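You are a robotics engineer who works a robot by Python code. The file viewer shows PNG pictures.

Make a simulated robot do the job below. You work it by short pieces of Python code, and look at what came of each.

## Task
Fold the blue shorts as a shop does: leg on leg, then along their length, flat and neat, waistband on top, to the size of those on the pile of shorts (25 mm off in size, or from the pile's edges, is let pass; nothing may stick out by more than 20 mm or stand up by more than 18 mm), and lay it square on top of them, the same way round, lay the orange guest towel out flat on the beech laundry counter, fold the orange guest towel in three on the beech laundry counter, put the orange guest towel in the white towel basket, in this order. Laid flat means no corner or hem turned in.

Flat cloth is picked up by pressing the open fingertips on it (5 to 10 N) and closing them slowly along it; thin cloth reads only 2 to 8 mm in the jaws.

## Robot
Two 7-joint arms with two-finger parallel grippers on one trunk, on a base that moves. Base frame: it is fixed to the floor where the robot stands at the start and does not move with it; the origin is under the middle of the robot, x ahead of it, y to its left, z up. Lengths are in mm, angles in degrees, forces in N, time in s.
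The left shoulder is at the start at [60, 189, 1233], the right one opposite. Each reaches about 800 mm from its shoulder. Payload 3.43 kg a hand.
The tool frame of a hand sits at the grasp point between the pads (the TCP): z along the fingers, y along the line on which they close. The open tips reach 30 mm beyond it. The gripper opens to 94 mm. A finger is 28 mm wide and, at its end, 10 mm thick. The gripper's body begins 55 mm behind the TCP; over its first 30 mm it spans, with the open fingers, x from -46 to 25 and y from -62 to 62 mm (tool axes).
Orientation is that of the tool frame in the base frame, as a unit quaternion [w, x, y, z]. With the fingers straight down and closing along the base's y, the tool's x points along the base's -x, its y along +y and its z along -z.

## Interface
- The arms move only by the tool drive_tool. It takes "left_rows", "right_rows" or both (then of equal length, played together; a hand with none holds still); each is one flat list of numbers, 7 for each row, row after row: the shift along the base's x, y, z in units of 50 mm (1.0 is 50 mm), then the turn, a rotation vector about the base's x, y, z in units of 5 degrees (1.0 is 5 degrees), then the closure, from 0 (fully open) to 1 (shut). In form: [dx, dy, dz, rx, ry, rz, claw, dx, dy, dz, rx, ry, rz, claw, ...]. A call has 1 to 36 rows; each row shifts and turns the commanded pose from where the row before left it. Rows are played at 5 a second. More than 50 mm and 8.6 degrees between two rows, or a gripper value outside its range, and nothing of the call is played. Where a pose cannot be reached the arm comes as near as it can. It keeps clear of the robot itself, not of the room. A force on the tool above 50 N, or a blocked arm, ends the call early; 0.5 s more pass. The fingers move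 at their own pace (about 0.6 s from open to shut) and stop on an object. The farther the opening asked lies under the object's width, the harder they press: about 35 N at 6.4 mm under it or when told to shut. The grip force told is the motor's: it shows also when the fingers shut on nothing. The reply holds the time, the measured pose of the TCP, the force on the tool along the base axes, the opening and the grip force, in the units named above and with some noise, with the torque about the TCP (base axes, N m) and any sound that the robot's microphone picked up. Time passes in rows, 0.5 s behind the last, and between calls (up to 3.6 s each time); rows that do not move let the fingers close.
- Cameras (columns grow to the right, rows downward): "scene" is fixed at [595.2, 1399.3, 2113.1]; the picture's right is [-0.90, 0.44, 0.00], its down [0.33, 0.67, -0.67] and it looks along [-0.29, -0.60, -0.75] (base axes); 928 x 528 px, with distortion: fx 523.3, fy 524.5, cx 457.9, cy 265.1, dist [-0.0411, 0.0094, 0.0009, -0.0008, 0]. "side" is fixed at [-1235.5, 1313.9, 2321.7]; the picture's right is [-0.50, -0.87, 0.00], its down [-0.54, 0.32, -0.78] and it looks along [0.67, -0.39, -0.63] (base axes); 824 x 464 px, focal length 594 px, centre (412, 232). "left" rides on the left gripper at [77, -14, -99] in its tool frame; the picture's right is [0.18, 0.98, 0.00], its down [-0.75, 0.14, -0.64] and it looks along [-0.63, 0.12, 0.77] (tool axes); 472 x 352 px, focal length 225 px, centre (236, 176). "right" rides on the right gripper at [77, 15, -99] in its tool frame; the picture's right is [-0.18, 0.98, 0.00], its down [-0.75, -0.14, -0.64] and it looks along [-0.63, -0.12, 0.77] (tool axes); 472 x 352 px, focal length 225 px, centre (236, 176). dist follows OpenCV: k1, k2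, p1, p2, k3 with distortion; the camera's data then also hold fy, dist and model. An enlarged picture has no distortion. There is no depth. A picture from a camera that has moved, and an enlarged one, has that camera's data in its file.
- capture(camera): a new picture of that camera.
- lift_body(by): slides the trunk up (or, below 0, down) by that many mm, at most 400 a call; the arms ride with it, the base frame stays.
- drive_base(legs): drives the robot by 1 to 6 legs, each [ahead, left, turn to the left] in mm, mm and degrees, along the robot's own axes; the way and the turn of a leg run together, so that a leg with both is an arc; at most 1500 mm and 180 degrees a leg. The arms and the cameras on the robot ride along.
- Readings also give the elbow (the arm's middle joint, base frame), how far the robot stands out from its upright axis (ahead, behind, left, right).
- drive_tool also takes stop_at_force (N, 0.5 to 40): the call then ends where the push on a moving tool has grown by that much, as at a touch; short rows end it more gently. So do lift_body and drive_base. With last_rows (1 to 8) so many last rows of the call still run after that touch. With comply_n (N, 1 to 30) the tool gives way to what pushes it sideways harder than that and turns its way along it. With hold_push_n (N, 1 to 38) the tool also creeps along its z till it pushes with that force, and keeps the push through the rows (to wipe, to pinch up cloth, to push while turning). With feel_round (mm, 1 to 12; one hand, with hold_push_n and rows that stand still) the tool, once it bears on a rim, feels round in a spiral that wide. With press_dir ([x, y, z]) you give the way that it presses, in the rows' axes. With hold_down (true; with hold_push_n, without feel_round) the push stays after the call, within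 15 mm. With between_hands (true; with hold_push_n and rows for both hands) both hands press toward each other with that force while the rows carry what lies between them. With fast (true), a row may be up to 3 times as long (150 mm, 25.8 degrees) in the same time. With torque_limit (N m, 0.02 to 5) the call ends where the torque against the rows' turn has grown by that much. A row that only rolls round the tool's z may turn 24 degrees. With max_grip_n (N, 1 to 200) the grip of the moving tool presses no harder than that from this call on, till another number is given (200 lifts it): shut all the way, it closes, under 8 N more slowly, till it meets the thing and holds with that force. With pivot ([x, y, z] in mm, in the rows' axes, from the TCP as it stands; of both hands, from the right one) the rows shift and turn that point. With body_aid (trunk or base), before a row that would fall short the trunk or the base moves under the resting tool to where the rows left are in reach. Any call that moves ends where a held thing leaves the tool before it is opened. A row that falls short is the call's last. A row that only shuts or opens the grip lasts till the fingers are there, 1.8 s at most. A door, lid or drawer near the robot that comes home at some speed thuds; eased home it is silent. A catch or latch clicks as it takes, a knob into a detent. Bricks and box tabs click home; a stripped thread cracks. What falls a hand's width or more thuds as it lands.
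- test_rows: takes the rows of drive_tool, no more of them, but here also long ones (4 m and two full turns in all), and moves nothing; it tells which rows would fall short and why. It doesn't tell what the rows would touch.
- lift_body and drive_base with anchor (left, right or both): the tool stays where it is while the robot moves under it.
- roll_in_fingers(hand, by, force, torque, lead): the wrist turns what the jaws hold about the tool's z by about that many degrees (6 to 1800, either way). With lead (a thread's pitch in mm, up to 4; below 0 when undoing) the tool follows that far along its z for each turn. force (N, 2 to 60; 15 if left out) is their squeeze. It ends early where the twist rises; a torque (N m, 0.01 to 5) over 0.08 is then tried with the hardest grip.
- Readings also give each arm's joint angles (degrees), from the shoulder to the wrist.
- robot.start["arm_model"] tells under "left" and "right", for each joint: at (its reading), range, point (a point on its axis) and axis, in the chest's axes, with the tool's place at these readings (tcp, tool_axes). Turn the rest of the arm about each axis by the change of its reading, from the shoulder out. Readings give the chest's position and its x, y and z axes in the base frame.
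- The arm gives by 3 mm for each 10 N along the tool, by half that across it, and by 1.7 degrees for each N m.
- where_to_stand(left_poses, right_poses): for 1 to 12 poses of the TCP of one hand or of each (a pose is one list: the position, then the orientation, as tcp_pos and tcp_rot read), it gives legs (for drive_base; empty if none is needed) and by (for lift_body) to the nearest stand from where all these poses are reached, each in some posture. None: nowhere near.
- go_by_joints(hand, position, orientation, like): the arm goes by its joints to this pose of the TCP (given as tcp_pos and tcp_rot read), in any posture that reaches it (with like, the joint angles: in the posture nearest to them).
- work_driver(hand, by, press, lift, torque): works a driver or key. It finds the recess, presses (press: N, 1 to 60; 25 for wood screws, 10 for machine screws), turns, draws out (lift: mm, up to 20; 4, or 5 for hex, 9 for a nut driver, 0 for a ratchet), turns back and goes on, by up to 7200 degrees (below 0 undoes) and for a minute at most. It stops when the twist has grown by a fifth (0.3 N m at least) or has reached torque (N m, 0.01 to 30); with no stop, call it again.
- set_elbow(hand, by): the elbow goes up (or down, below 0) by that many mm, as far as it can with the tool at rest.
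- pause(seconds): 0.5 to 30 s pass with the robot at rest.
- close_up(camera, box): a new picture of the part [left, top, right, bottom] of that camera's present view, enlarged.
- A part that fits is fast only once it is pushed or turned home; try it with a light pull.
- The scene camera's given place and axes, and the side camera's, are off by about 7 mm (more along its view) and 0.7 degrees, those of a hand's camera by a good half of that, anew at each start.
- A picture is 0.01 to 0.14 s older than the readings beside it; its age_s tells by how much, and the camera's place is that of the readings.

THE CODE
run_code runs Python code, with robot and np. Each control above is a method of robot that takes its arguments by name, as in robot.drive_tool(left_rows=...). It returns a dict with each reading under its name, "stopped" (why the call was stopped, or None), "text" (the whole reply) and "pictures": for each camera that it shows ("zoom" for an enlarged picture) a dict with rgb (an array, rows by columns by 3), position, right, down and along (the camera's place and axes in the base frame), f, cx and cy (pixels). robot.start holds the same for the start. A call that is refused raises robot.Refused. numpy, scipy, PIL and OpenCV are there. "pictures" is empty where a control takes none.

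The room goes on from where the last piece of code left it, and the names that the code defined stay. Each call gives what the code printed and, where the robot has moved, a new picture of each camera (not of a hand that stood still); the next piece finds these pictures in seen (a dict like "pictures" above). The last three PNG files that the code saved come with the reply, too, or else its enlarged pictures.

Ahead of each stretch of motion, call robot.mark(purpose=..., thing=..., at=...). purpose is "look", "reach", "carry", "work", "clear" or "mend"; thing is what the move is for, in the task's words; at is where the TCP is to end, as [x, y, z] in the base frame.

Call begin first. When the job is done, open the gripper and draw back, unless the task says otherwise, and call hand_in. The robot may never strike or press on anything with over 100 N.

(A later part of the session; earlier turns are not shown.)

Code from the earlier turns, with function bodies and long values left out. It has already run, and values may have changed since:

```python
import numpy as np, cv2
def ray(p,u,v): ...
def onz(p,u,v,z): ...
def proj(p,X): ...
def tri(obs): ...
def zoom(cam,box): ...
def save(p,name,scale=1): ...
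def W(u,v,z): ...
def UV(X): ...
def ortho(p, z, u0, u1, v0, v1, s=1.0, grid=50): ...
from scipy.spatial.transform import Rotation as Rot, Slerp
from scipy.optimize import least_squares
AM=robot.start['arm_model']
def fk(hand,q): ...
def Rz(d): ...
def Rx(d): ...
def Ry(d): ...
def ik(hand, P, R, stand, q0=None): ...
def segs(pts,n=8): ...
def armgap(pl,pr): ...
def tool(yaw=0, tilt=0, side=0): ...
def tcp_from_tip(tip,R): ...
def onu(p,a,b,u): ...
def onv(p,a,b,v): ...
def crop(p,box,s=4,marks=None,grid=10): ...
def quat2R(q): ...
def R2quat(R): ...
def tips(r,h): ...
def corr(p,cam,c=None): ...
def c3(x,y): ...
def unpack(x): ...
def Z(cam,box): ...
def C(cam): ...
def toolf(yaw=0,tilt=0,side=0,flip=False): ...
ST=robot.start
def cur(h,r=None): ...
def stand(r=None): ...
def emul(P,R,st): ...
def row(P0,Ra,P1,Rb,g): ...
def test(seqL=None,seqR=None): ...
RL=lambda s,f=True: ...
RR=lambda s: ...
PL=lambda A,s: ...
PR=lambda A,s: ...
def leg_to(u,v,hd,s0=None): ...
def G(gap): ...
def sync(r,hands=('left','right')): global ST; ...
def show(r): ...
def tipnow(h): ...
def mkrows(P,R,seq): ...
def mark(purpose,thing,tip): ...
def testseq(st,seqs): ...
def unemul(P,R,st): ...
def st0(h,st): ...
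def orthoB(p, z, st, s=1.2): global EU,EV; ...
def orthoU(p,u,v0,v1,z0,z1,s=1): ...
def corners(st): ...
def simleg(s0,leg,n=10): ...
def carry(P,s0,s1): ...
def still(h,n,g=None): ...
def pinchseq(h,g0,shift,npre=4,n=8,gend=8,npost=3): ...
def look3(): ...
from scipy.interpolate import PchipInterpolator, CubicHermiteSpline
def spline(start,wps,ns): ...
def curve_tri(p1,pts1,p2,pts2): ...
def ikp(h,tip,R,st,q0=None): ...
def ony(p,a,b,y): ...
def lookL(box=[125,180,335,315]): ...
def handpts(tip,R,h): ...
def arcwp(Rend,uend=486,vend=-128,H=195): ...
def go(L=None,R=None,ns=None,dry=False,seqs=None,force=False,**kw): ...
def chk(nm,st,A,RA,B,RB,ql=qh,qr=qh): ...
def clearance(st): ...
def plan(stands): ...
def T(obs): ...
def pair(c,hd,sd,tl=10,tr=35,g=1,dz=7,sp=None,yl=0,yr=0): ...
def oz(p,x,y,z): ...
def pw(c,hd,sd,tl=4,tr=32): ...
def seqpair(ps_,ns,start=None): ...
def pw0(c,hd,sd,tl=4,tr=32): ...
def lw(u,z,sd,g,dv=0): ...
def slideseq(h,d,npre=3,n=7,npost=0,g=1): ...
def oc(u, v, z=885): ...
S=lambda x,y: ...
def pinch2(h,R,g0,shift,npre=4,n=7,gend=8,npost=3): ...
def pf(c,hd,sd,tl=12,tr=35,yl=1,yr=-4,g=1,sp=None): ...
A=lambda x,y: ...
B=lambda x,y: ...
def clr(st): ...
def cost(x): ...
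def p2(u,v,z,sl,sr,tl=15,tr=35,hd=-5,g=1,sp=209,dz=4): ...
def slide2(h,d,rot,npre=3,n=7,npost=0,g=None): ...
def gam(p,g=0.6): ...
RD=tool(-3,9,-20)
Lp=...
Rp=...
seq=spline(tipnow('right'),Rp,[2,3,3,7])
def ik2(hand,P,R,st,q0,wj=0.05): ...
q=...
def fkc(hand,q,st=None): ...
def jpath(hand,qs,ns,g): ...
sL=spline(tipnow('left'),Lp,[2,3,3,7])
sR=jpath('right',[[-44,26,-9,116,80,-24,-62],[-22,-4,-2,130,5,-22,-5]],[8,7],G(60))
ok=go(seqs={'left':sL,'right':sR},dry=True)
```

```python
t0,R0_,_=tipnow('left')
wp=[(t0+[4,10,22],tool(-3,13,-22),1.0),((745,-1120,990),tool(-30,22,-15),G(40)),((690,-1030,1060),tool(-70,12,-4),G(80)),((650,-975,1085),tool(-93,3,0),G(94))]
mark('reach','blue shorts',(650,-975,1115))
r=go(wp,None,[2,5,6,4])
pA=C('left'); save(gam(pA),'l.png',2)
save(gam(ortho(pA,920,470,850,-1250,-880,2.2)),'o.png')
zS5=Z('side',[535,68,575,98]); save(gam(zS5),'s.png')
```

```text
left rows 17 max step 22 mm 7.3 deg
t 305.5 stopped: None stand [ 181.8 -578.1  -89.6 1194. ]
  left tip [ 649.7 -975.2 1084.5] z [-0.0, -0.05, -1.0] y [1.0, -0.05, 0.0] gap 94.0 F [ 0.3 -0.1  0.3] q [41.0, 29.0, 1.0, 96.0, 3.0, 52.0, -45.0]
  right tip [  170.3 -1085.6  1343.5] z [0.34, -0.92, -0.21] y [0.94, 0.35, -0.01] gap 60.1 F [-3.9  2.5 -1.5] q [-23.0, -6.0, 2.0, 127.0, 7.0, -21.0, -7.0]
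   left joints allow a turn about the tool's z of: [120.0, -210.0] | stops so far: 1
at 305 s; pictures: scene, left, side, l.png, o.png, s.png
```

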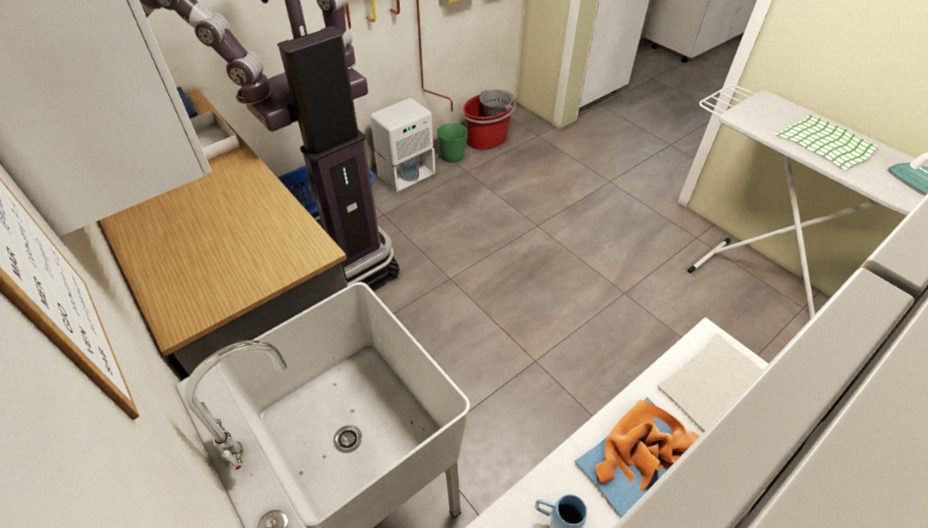

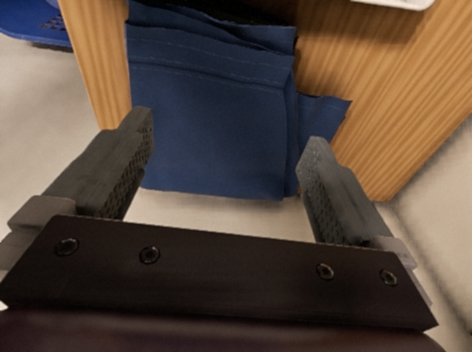

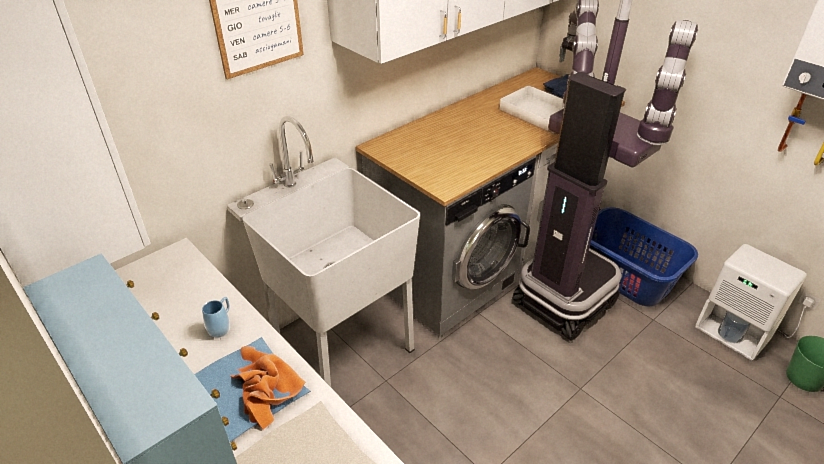

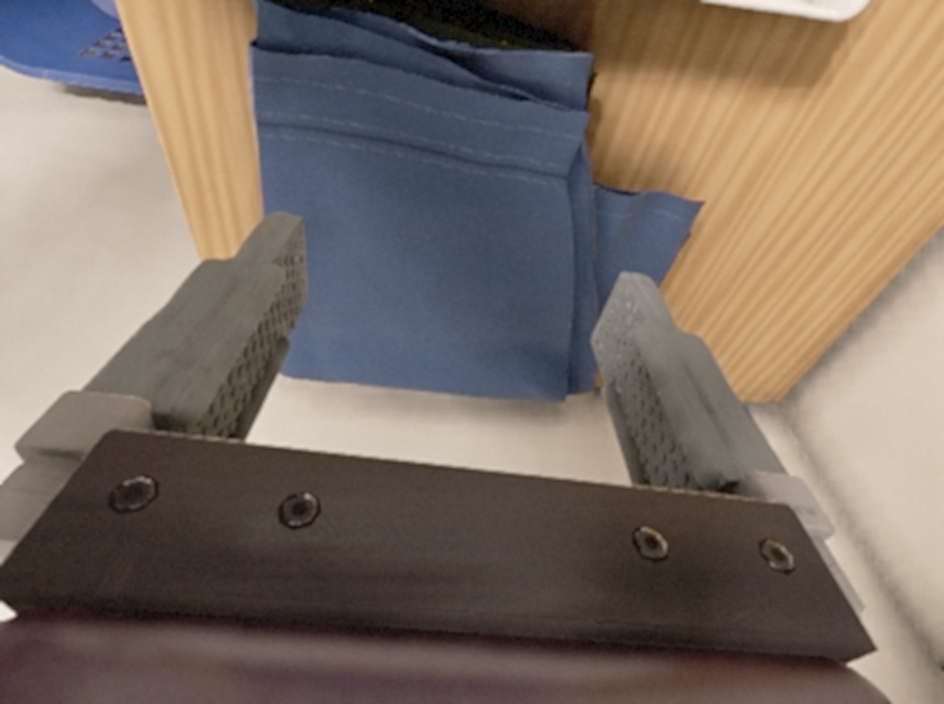

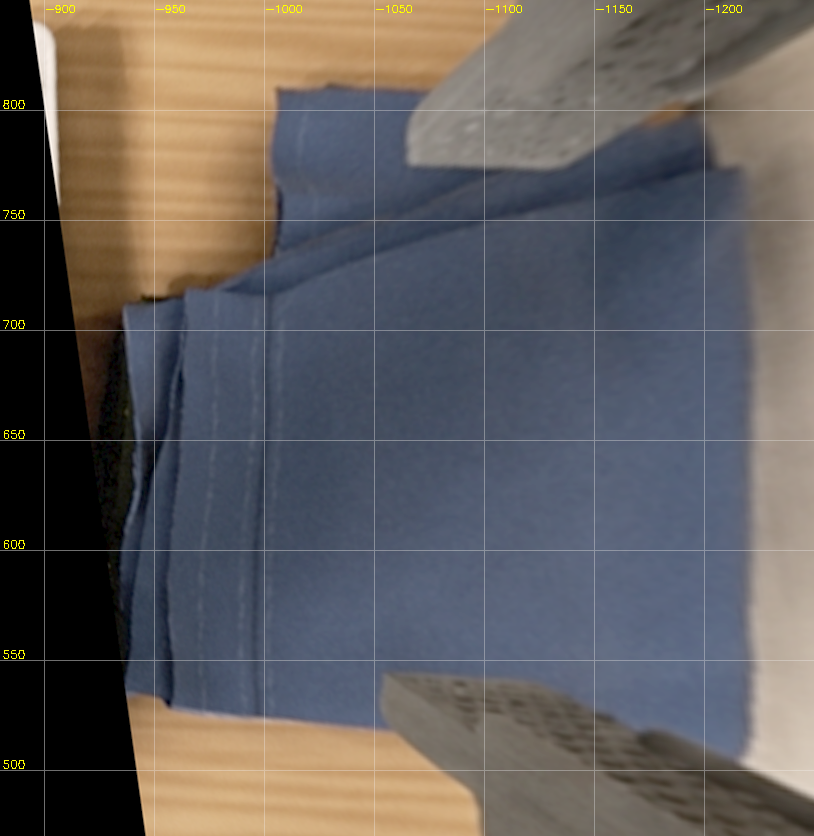

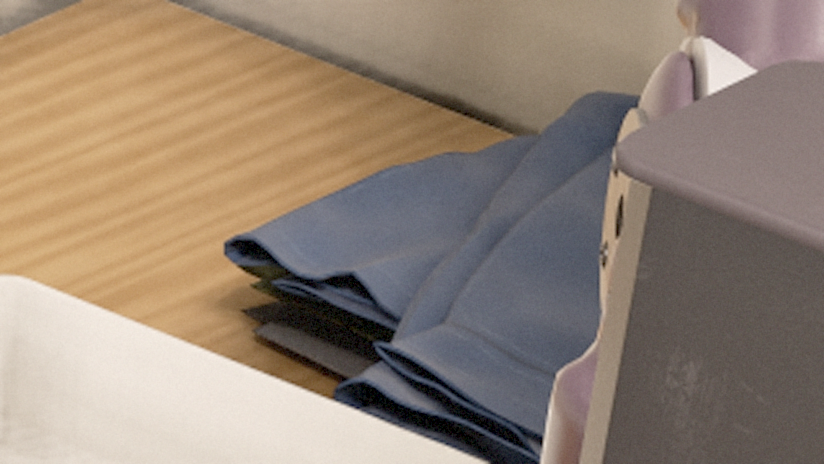

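```python
mark('reach','blue shorts',(612,-1030,948))
r=go([((622,-1018,985),tool(-94,1,0),G(94)),((612,-1030,918),tool(-94,0,0),G(94))],None,[4,5])
p0=C('left')
mark('work','blue shorts',(614,-1009,946))
r=go(seqs={'left':slide2('left',(2,21,0),-1,npre=2,n=7)},hold_push_n=3.5,press_dir=[0,0,-1])
p=C('left'); save(np.hstack([gam(p0),gam(p)]),'l.png',1.5)
zS6=Z('side',[535,68,575,98]); save(gam(zS6),'s.png')
zC2=Z('scene',[160,70,230,130]); save(gam(zC2),'c.png')
```

```text
left rows 9 max step 33 mm 0.6 deg
t 307.7 stopped: None stand [ 181.9 -578.2  -89.6 1194. ]
  left tip [  611.8 -1029.8   917.9] z [-0.0, -0.0, -1.0] y [1.0, -0.07, -0.0] gap 94.0 F [0.5 1.  1.4] q [32.0, 49.0, 8.0, 86.0, 0.0, 36.0, -36.0]
  right tip [  170.5 -1085.3  1343.6] z [0.34, -0.92, -0.21] y [0.94, 0.35, -0.01] gap 60.1 F [-4.1  2.9 -1.4] q [-23.0, -6.0, 2.0, 127.0, 7.0, -21.0, -7.0]
   left joints allow a turn about the tool's z of: [130.0, -200.0] | stops so far: 1
left rows 9 max step 4 mm 0.2 deg
t 309.8 stopped: None stand [ 181.8 -578.1  -89.6 1194. ]
  left tip [  613.2 -1009.9   916. ] z [-0.0, -0.01, -1.0] y [1.0, -0.09, -0.0] gap 94.0 F [ 0.3 -1.7  3. ] q [33.0, 47.0, 10.0, 90.0, 1.0, 32.0, -39.0]
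  right tip [  170.1 -1085.5  1343.5] z [0.34, -0.92, -0.21] y [0.94, 0.35, -0.01] gap 60.1 F [-4.1  2.9 -1.4] q [-23.0, -6.0, 2.0, 127.0, 7.0, -21.0, -7.0]
   left joints allow a turn about the tool's z of: [130.0, -210.0] | stops so far: 1
at 310 s; pictures: scene, left, side, l.png, s.png, c.png
```

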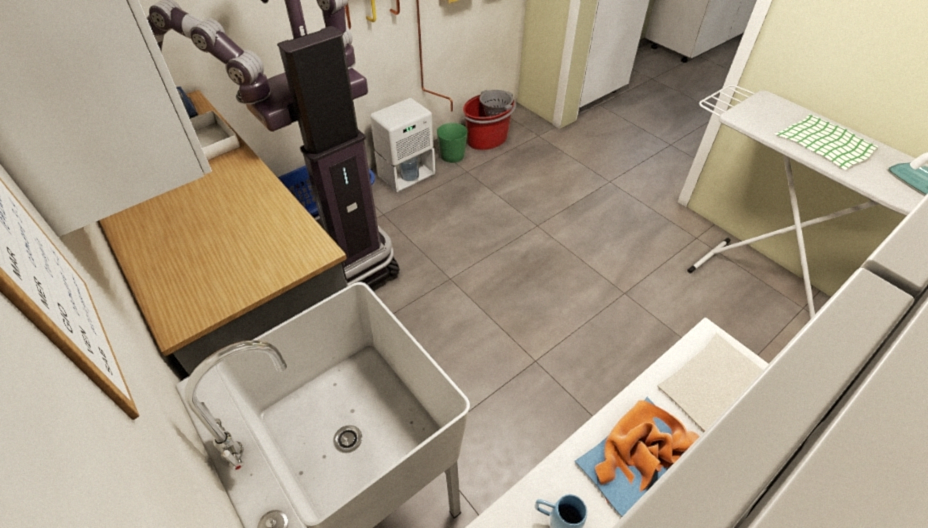

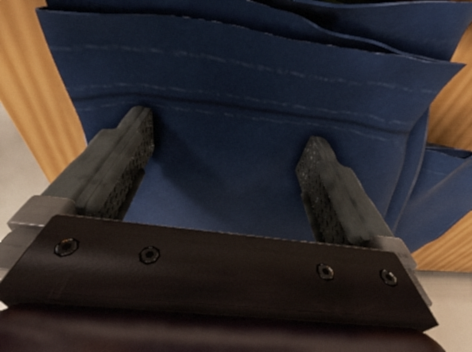

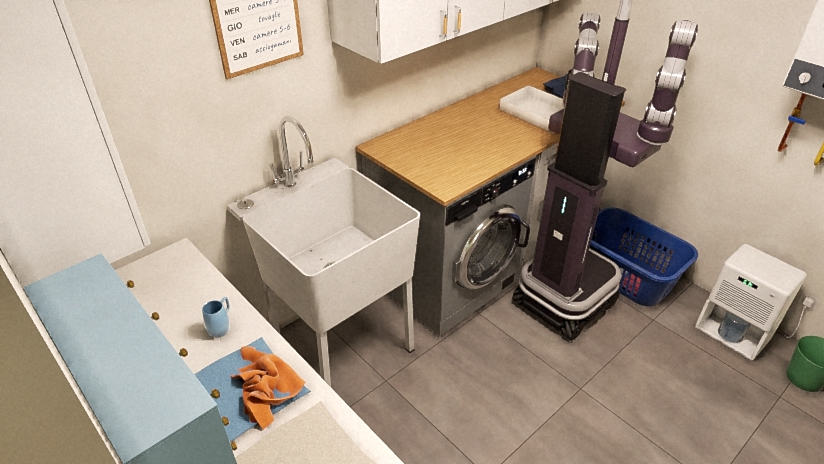

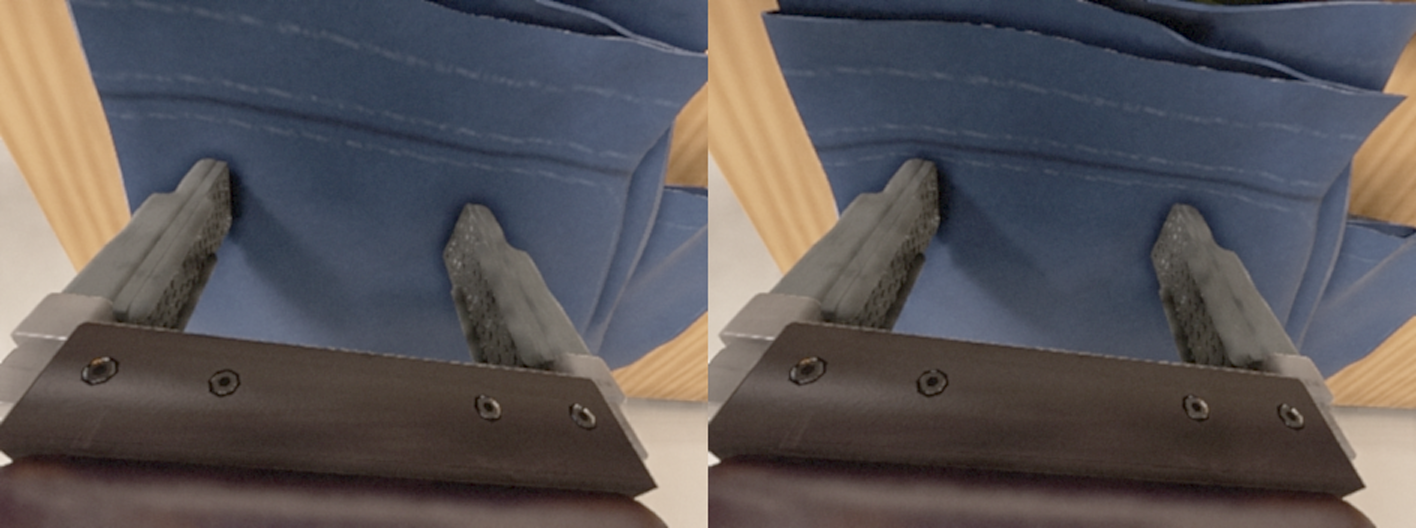

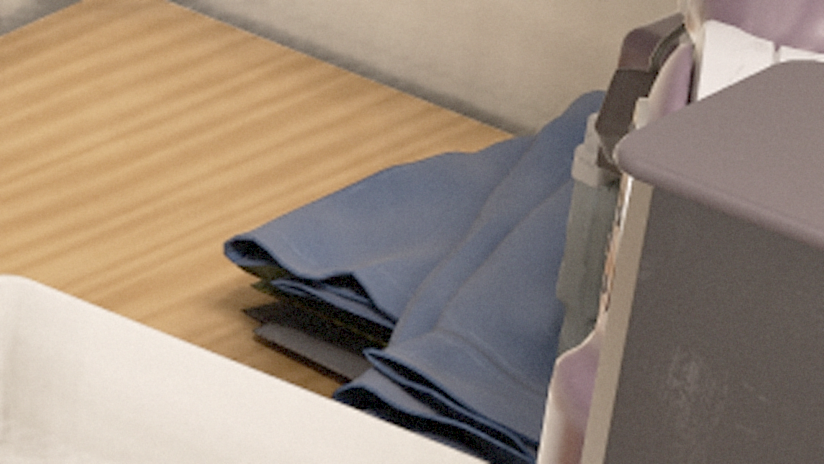

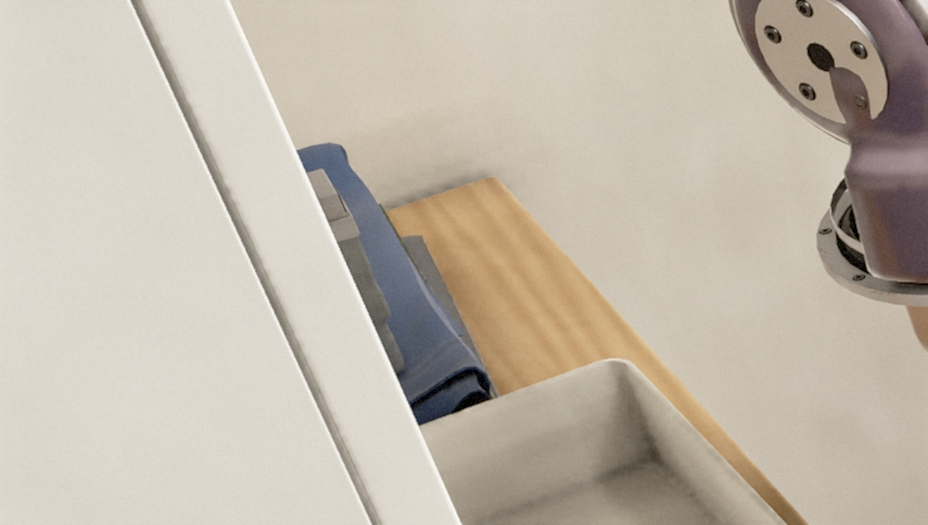

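```python
print('top outer',T([(p,466,64),(zS6,365,351)]))
print('top inner',T([(p,36,9),(zC2,487,372)]))
mark('work','blue shorts',(614,-994,944))
r=go(seqs={'left':slide2('left',(0,17,0),0,npre=3,n=6)},hold_push_n=9,press_dir=[0,0,-1])
p1=C('left'); save(np.hstack([gam(p),gam(p1)]),'l.png',1.5)
zS7=Z('side',[535,68,575,98]); save(gam(zS7),'s.png')
zC3=Z('scene',[160,70,230,130]); save(gam(zC3),'c.png')
```

```text
top outer (array([ 716.5, -953.4,  930.5]), [0.4, 0.4])
top inner (array([ 528.8, -951.4,  923.6]), [2.3, 2.3])
left rows 9 max step 3 mm 0.0 deg
t 312.1 stopped: None stand [ 181.8 -578.1  -89.6 1194. ]
  left tip [ 614.5 -994.1  913. ] z [0.0, -0.01, -1.0] y [1.0, -0.09, 0.0] gap 94.0 F [ 0.1 -3.2  7.3] q [35.0, 45.0, 12.0, 93.0, 0.0, 29.0, -40.0]
  right tip [  169.8 -1085.7  1343.4] z [0.34, -0.92, -0.21] y [0.94, 0.35, -0.01] gap 60.1 F [-4.1  2.7 -1.5] q [-23.0, -6.0, 2.0, 127.0, 7.0, -21.0, -7.0]
   left joints allow a turn about the tool's z of: [130.0, -210.0] | stops so far: 1
at 312 s; pictures: scene, left, side, l.png, s.png, c.png
```

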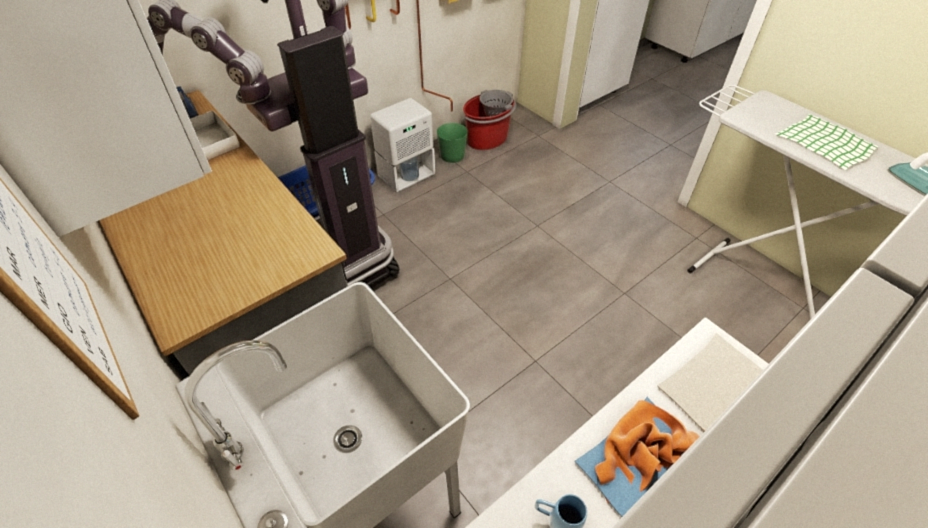

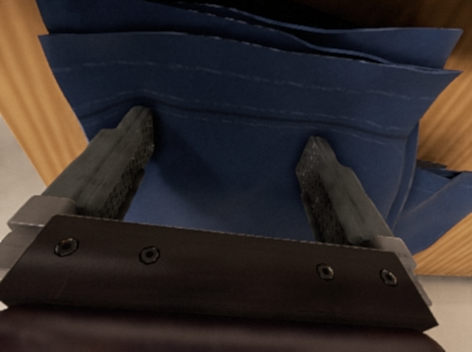

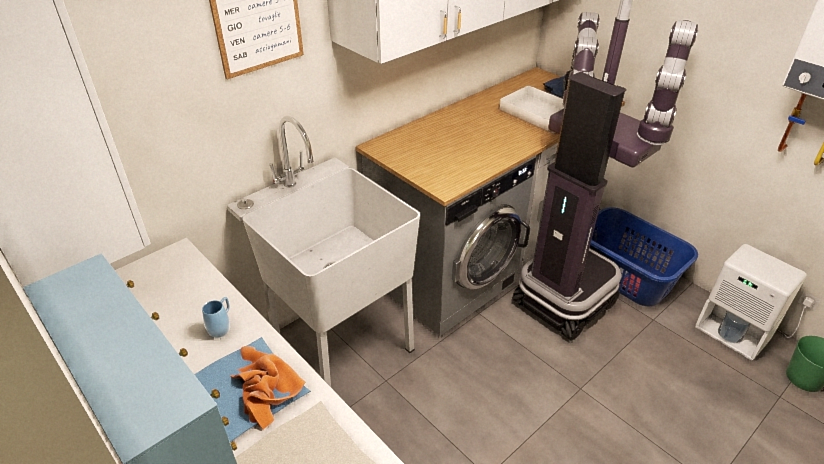

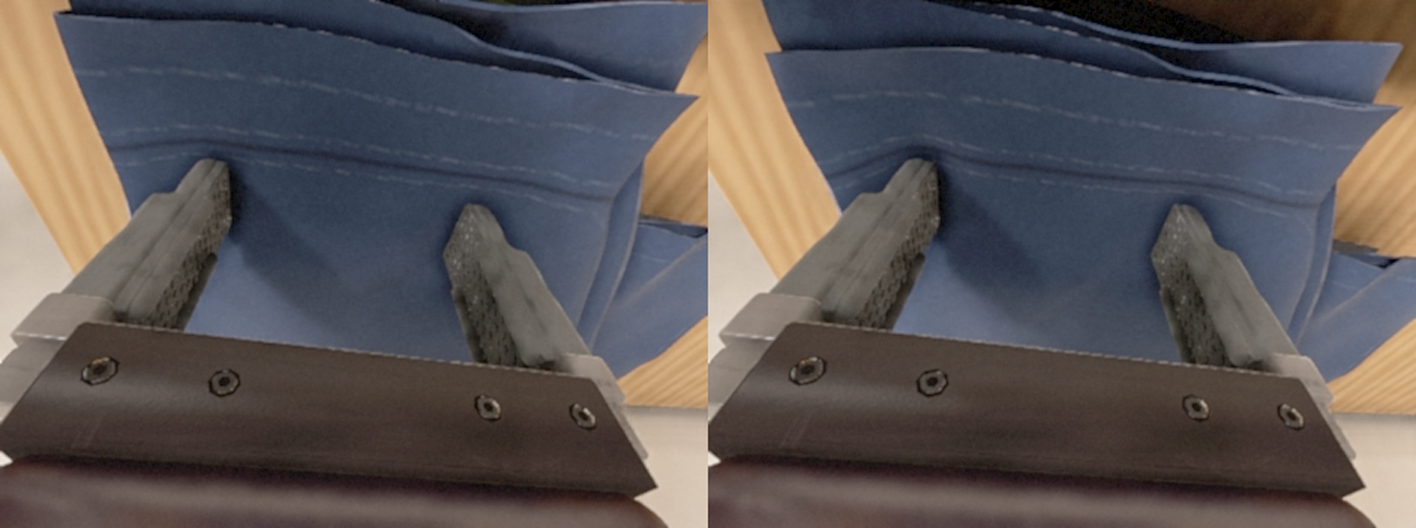

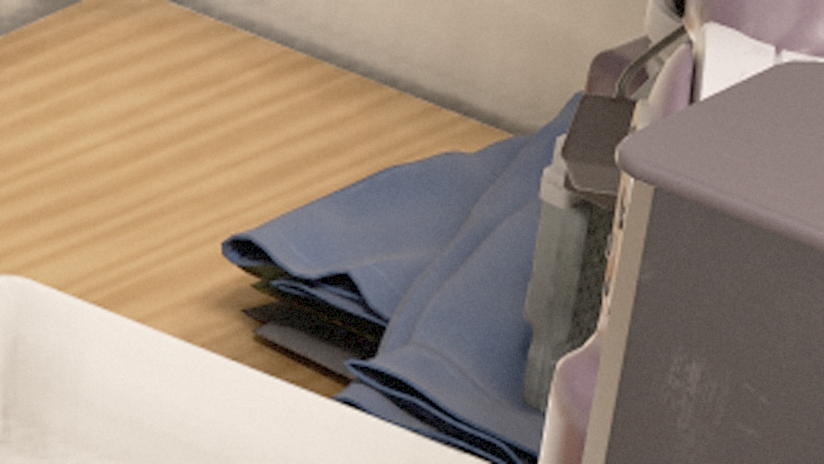

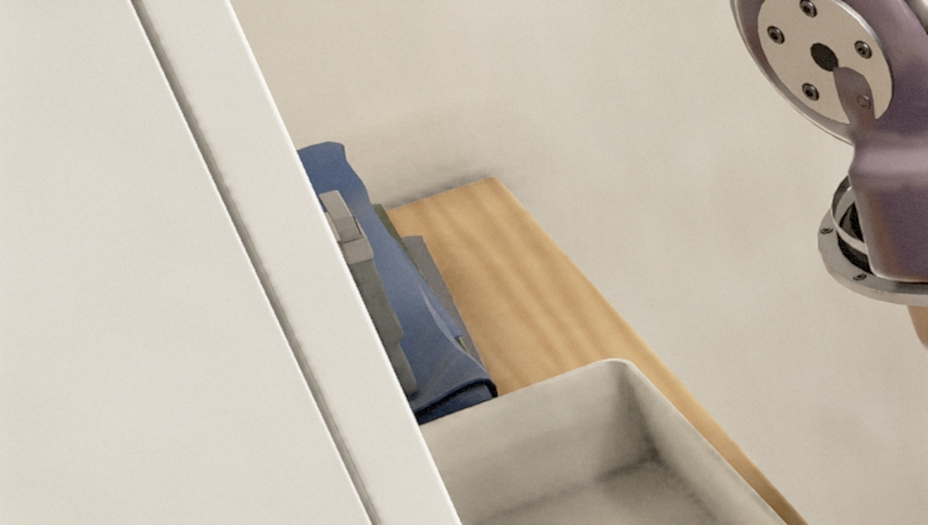

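```python
print('top outer',T([(p1,461,72),(zS7,347,362)]))
print('low outer',T([(p1,462,29),(zS7,336,398)]))
print('top inner',T([(p1,38,35),(zC3,492,383)]))
print('inner fold top',[oz(zC3,342,145,z).round().tolist() for z in (930,936,942,948)])
print('green corner',oz(zC3,381,205,903))
print('wrinkle',T([(pA,327,100),(zS5,352,274)]),'hem corner',T([(pA,352,101),(zS5,224,244)]))
```

```text
top outer (array([ 714. , -939.6,  931.8]), [0.3, 0.3])
low outer (array([ 706.4, -924.8,  926.4]), [0.0, 0.0])
top inner (array([ 529.4, -943.8,  922.2]), [3.1, 3.1])
inner fold top [[514.0, -1198.0, 930.0], [515.0, -1186.0, 936.0], [517.0, -1174.0, 942.0], [519.0, -1161.0, 948.0]]
green corner [  510.3 -1179.8   903. ]
wrinkle (array([  770.2, -1009.5,   924.5]), [5.4, 5.4]) hem corner (array([  813.8, -1006.2,   918.2]), [1.9, 1.9])
at 312 s; pictures: none, as the robot has not moved
```

```python
RE=tool(-94,21,0)
t0,R0_,_=tipnow('left')
wp=[(t0+[0,-8,28],tool(-94,3,0),G(92)),((588,-1110,958),tool(-94,16,0),G(90)),((586,-1160,937),RE,G(90)),((585,-1192,922),RE,G(90))]
mark('work','blue shorts',np.array([585,-1192,920])-30*RE[:,2])
print(go(wp,None,[2,4,3,3],dry=True))
r=go(wp,None,[2,4,3,3])
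r=go(seqs={'left':still('left',5)},hold_push_n=12,press_dir=[0,0,-1])
p=C('left'); save(gam(p),'l.png',2)
zC4=Z('scene',[160,70,230,130]); save(gam(zC4),'c.png')
```

```text
{'left': [33.5, 3.3]} every row is in reach
True
left rows 12 max step 34 mm 3.3 deg
t 315.4 stopped: None stand [ 181.8 -578.1  -89.6 1194. ]
  left tip [  584.4 -1190.    919.6] z [-0.03, -0.34, -0.94] y [1.0, -0.07, -0.01] gap 90.1 F [0.3 0.5 2.2] q [25.0, 62.0, 5.0, 66.0, 20.0, 31.0, -45.0]
  right tip [  170.  -1085.4  1343.4] z [0.34, -0.92, -0.22] y [0.94, 0.35, -0.01] gap 60.1 F [-4.   2.7 -1.4] q [-23.0, -6.0, 2.0, 127.0, 7.0, -21.0, -7.0]
   left joints allow a turn about the tool's z of: [130.0, -210.0] | stops so far: 1
left rows 5 max step 0 mm 0.0 deg
t 316.7 stopped: None stand [ 181.8 -578.1  -89.6 1194. ]
  left tip [  584.6 -1190.4   917.6] z [-0.03, -0.35, -0.94] y [1.0, -0.07, -0.0] gap 90.1 F [ 0.4  2.2 10.5] q [25.0, 62.0, 5.0, 66.0, 20.0, 30.0, -45.0]
  right tip [  169.3 -1084.4  1343.7] z [0.34, -0.92, -0.22] y [0.94, 0.35, -0.01] gap 60.1 F [-3.9  2.8 -1.4] q [-23.0, -6.0, 2.0, 127.0, 7.0, -21.0, -7.0]
   left joints allow a turn about the tool's z of: [130.0, -210.0] | stops so far: 1
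at 317 s; pictures: scene, left, side, l.png, c.png
```

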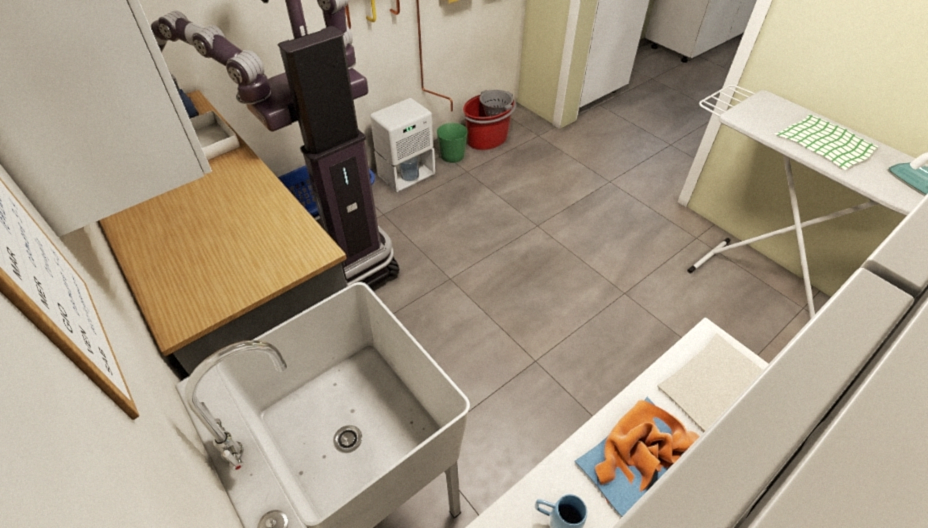

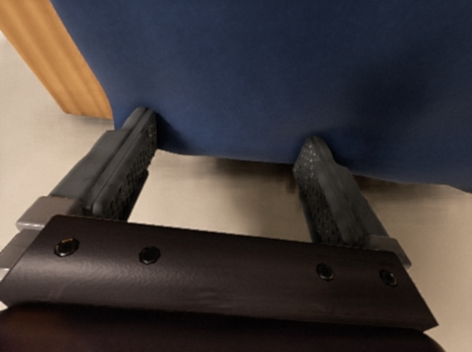

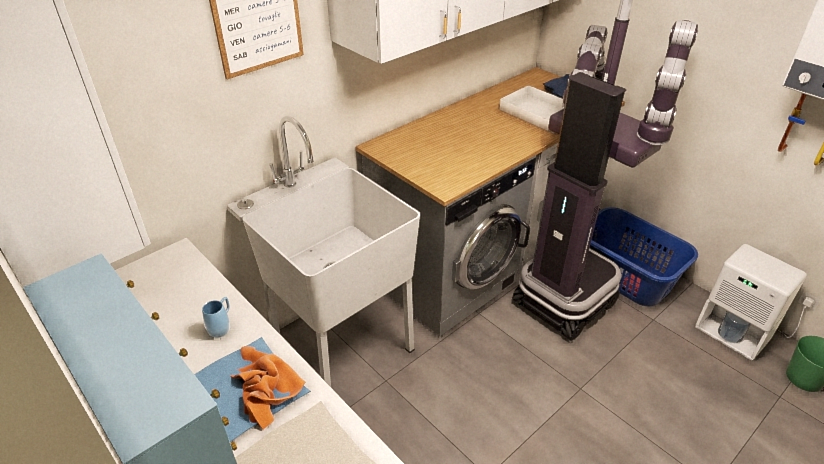

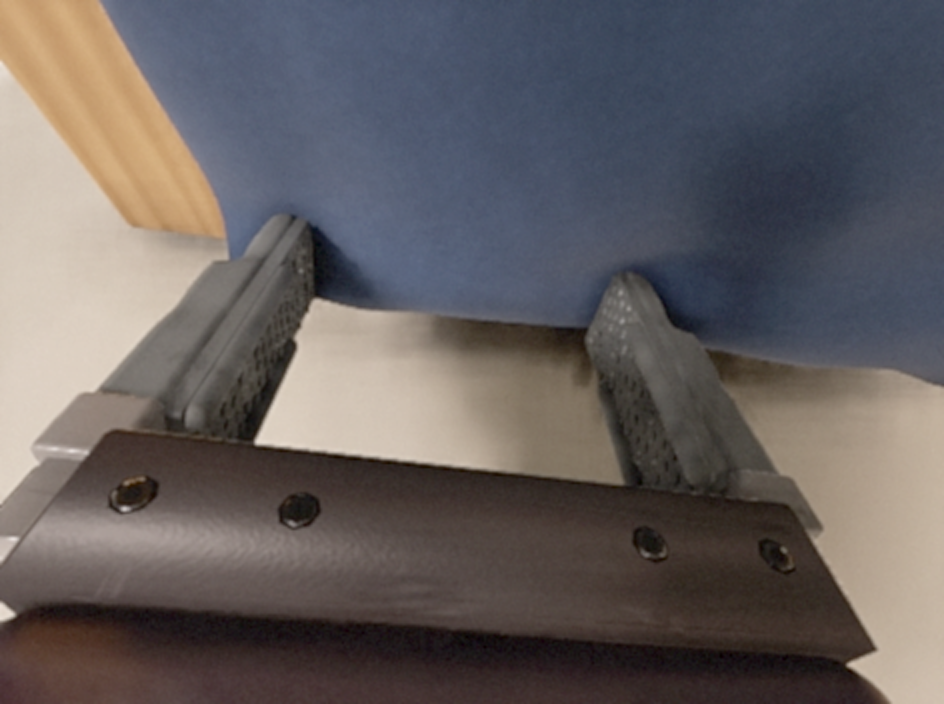

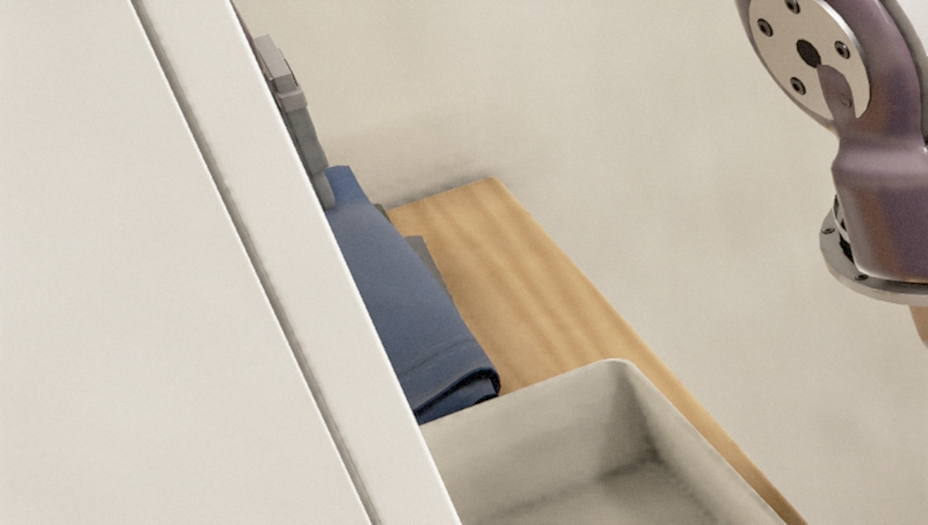

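```python
RE2=tool(-94,24,0)
t0,R0_,_=tipnow('left')
wp=[(t0+[4,14,26],RE,G(90)),((690,-1150,958),RE2,G(86)),((712,-1168,940),RE2,G(84)),((713,-1200,923),RE2,G(84))]
mark('work','blue shorts',np.array([713,-1200,920])-30*RE2[:,2])
r=go(wp,None,[2,4,2,3])
r=go(seqs={'left':still('left',5)},hold_push_n=12,press_dir=[0,0,-1])
p=C('left'); save(gam(p),'l.png',2)
zC5=Z('scene',[160,70,230,130]); save(gam(zC5),'c.png')
zS8=Z('side',[535,68,575,98]); save(gam(zS8),'s.png')
```

```text
left rows 11 max step 34 mm 0.8 deg
t 319.3 stopped: None stand [ 181.8 -578.1  -89.6 1194.1]
  left tip [  713.2 -1198.5   919.4] z [-0.04, -0.4, -0.92] y [1.0, -0.08, -0.01] gap 84.6 F [0.6 3.6 4.8] q [37.0, 86.0, -7.0, 33.0, 20.0, 52.0, -51.0]
  right tip [  170.7 -1084.9  1343.8] z [0.34, -0.92, -0.21] y [0.94, 0.35, -0.01] gap 60.1 F [-4.1  2.9 -1.4] q [-23.0, -6.0, 2.0, 127.0, 7.0, -21.0, -7.0]
   left joints allow a turn about the tool's z of: [120.0, -220.0] | stops so far: 1
left rows 5 max step 0 mm 0.0 deg
t 320.5 stopped: None stand [ 181.9 -578.2  -89.6 1194.1]
  left tip [  713.  -1197.9   918.2] z [-0.04, -0.4, -0.91] y [1.0, -0.07, -0.01] gap 84.2 F [ 0.8  4.5 11.7] q [37.0, 85.0, -6.0, 34.0, 20.0, 51.0, -52.0]
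  right tip [  169.9 -1083.3  1343.9] z [0.34, -0.92, -0.22] y [0.94, 0.35, -0.01] gap 60.1 F [-4.2  2.9 -1.5] q [-23.0, -6.0, 2.0, 127.0, 7.0, -21.0, -7.0]
   left joints allow a turn about the tool's z of: [120.0, -220.0] | stops so far: 1
at 320 s; pictures: scene, left, side, l.png, c.png, s.png
```

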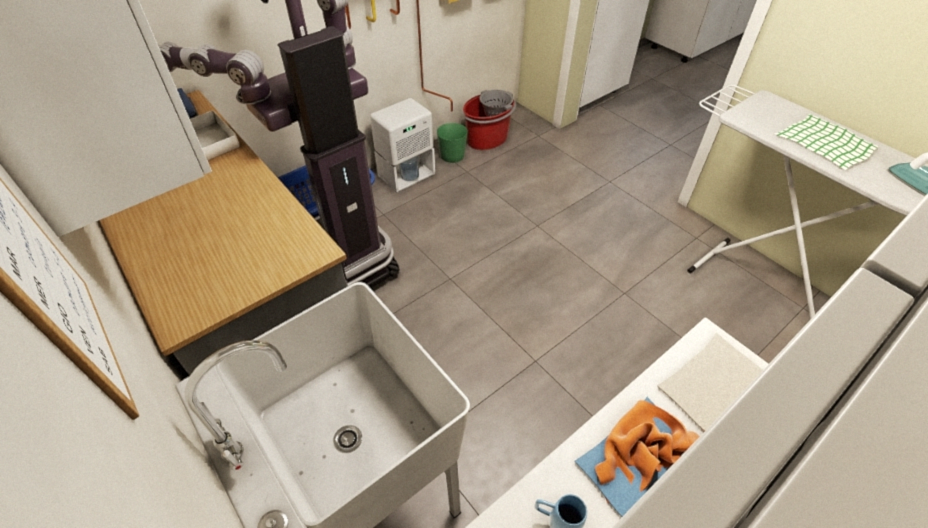

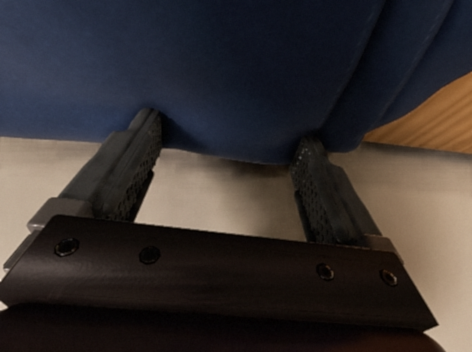

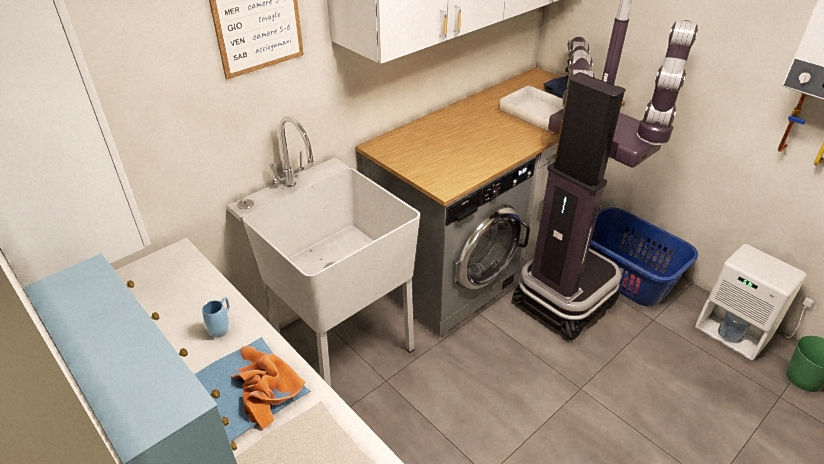

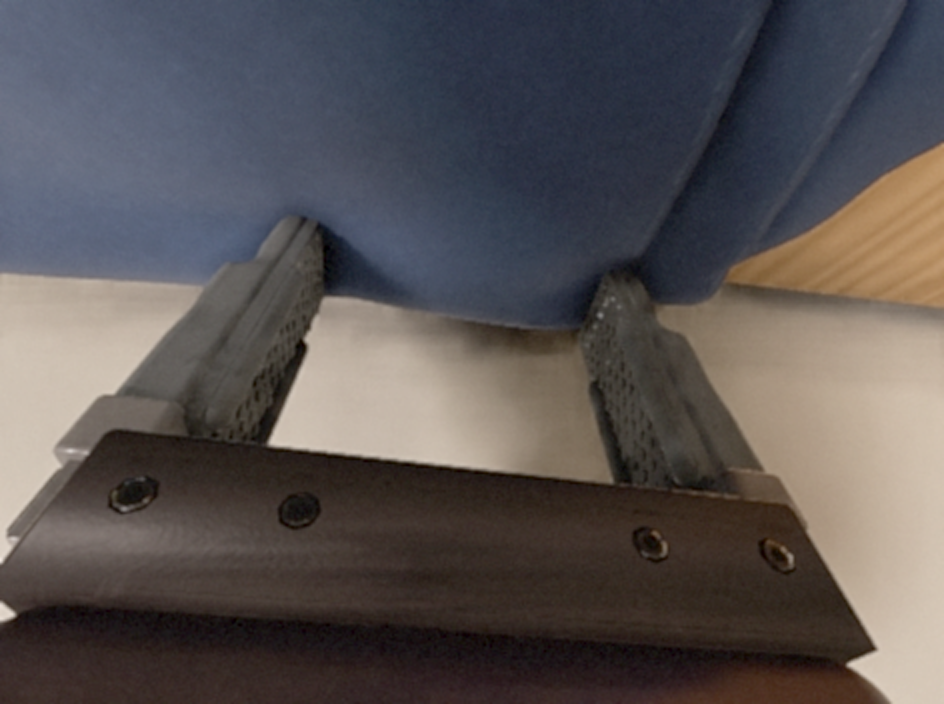

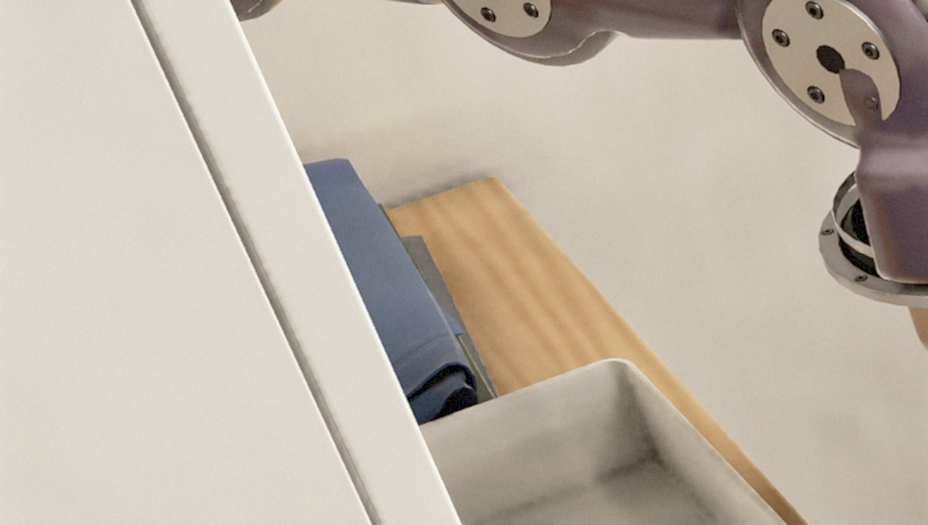

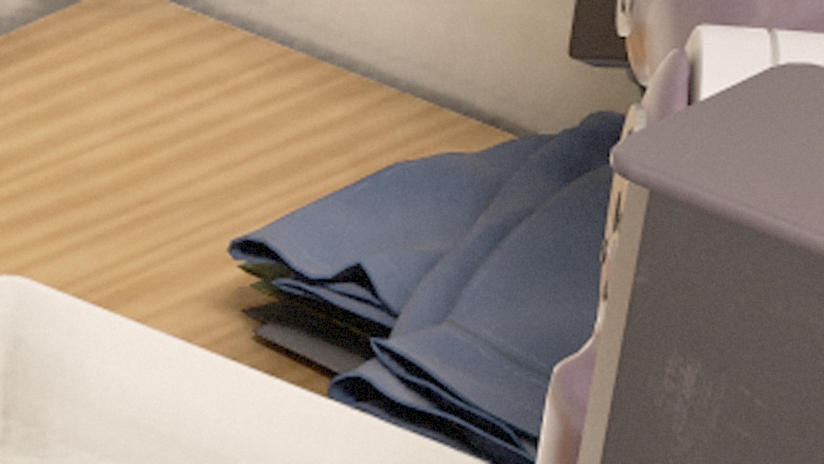

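```python
t0,R0_,_=tipnow('left')
wp=[(t0+[-2,12,30],RE2,G(86)),((680,-1080,1020),tool(-93,16,0),G(92)),((650,-965,1085),tool(-93,2,0),G(94))]
mark('reach','blue shorts',(650,-965,1115))
r=go(wp,None,[2,5,5])
pB=C('left'); save(gam(pB),'l.png',2)
save(gam(ortho(pB,920,470,850,-1250,-880,2.2)),'o.png')
zS9=Z('side',[535,68,575,98]); zC6=Z('scene',[160,70,230,130]); save(np.vstack([gam(zS9),gam(zC6)[:,:824]]),'s.png')
```

```text
left rows 12 max step 31 mm 2.8 deg
t 323.2 stopped: None stand [ 181.8 -578.1  -89.6 1193.9]
  left tip [ 648.8 -966.5 1077.5] z [0.0, -0.04, -1.0] y [1.0, -0.05, 0.01] gap 93.2 F [0.1 0.1 0.3] q [41.0, 26.0, 8.0, 93.0, 2.0, 51.0, -45.0]
  right tip [  170.5 -1085.5  1343.5] z [0.34, -0.92, -0.22] y [0.94, 0.35, -0.01] gap 60.1 F [-4.1  2.8 -1.5] q [-23.0, -6.0, 2.0, 127.0, 7.0, -21.0, -7.0]
   left joints allow a turn about the tool's z of: [120.0, -210.0] | stops so far: 1
at 323 s; pictures: scene, left, side, l.png, o.png, s.png
```

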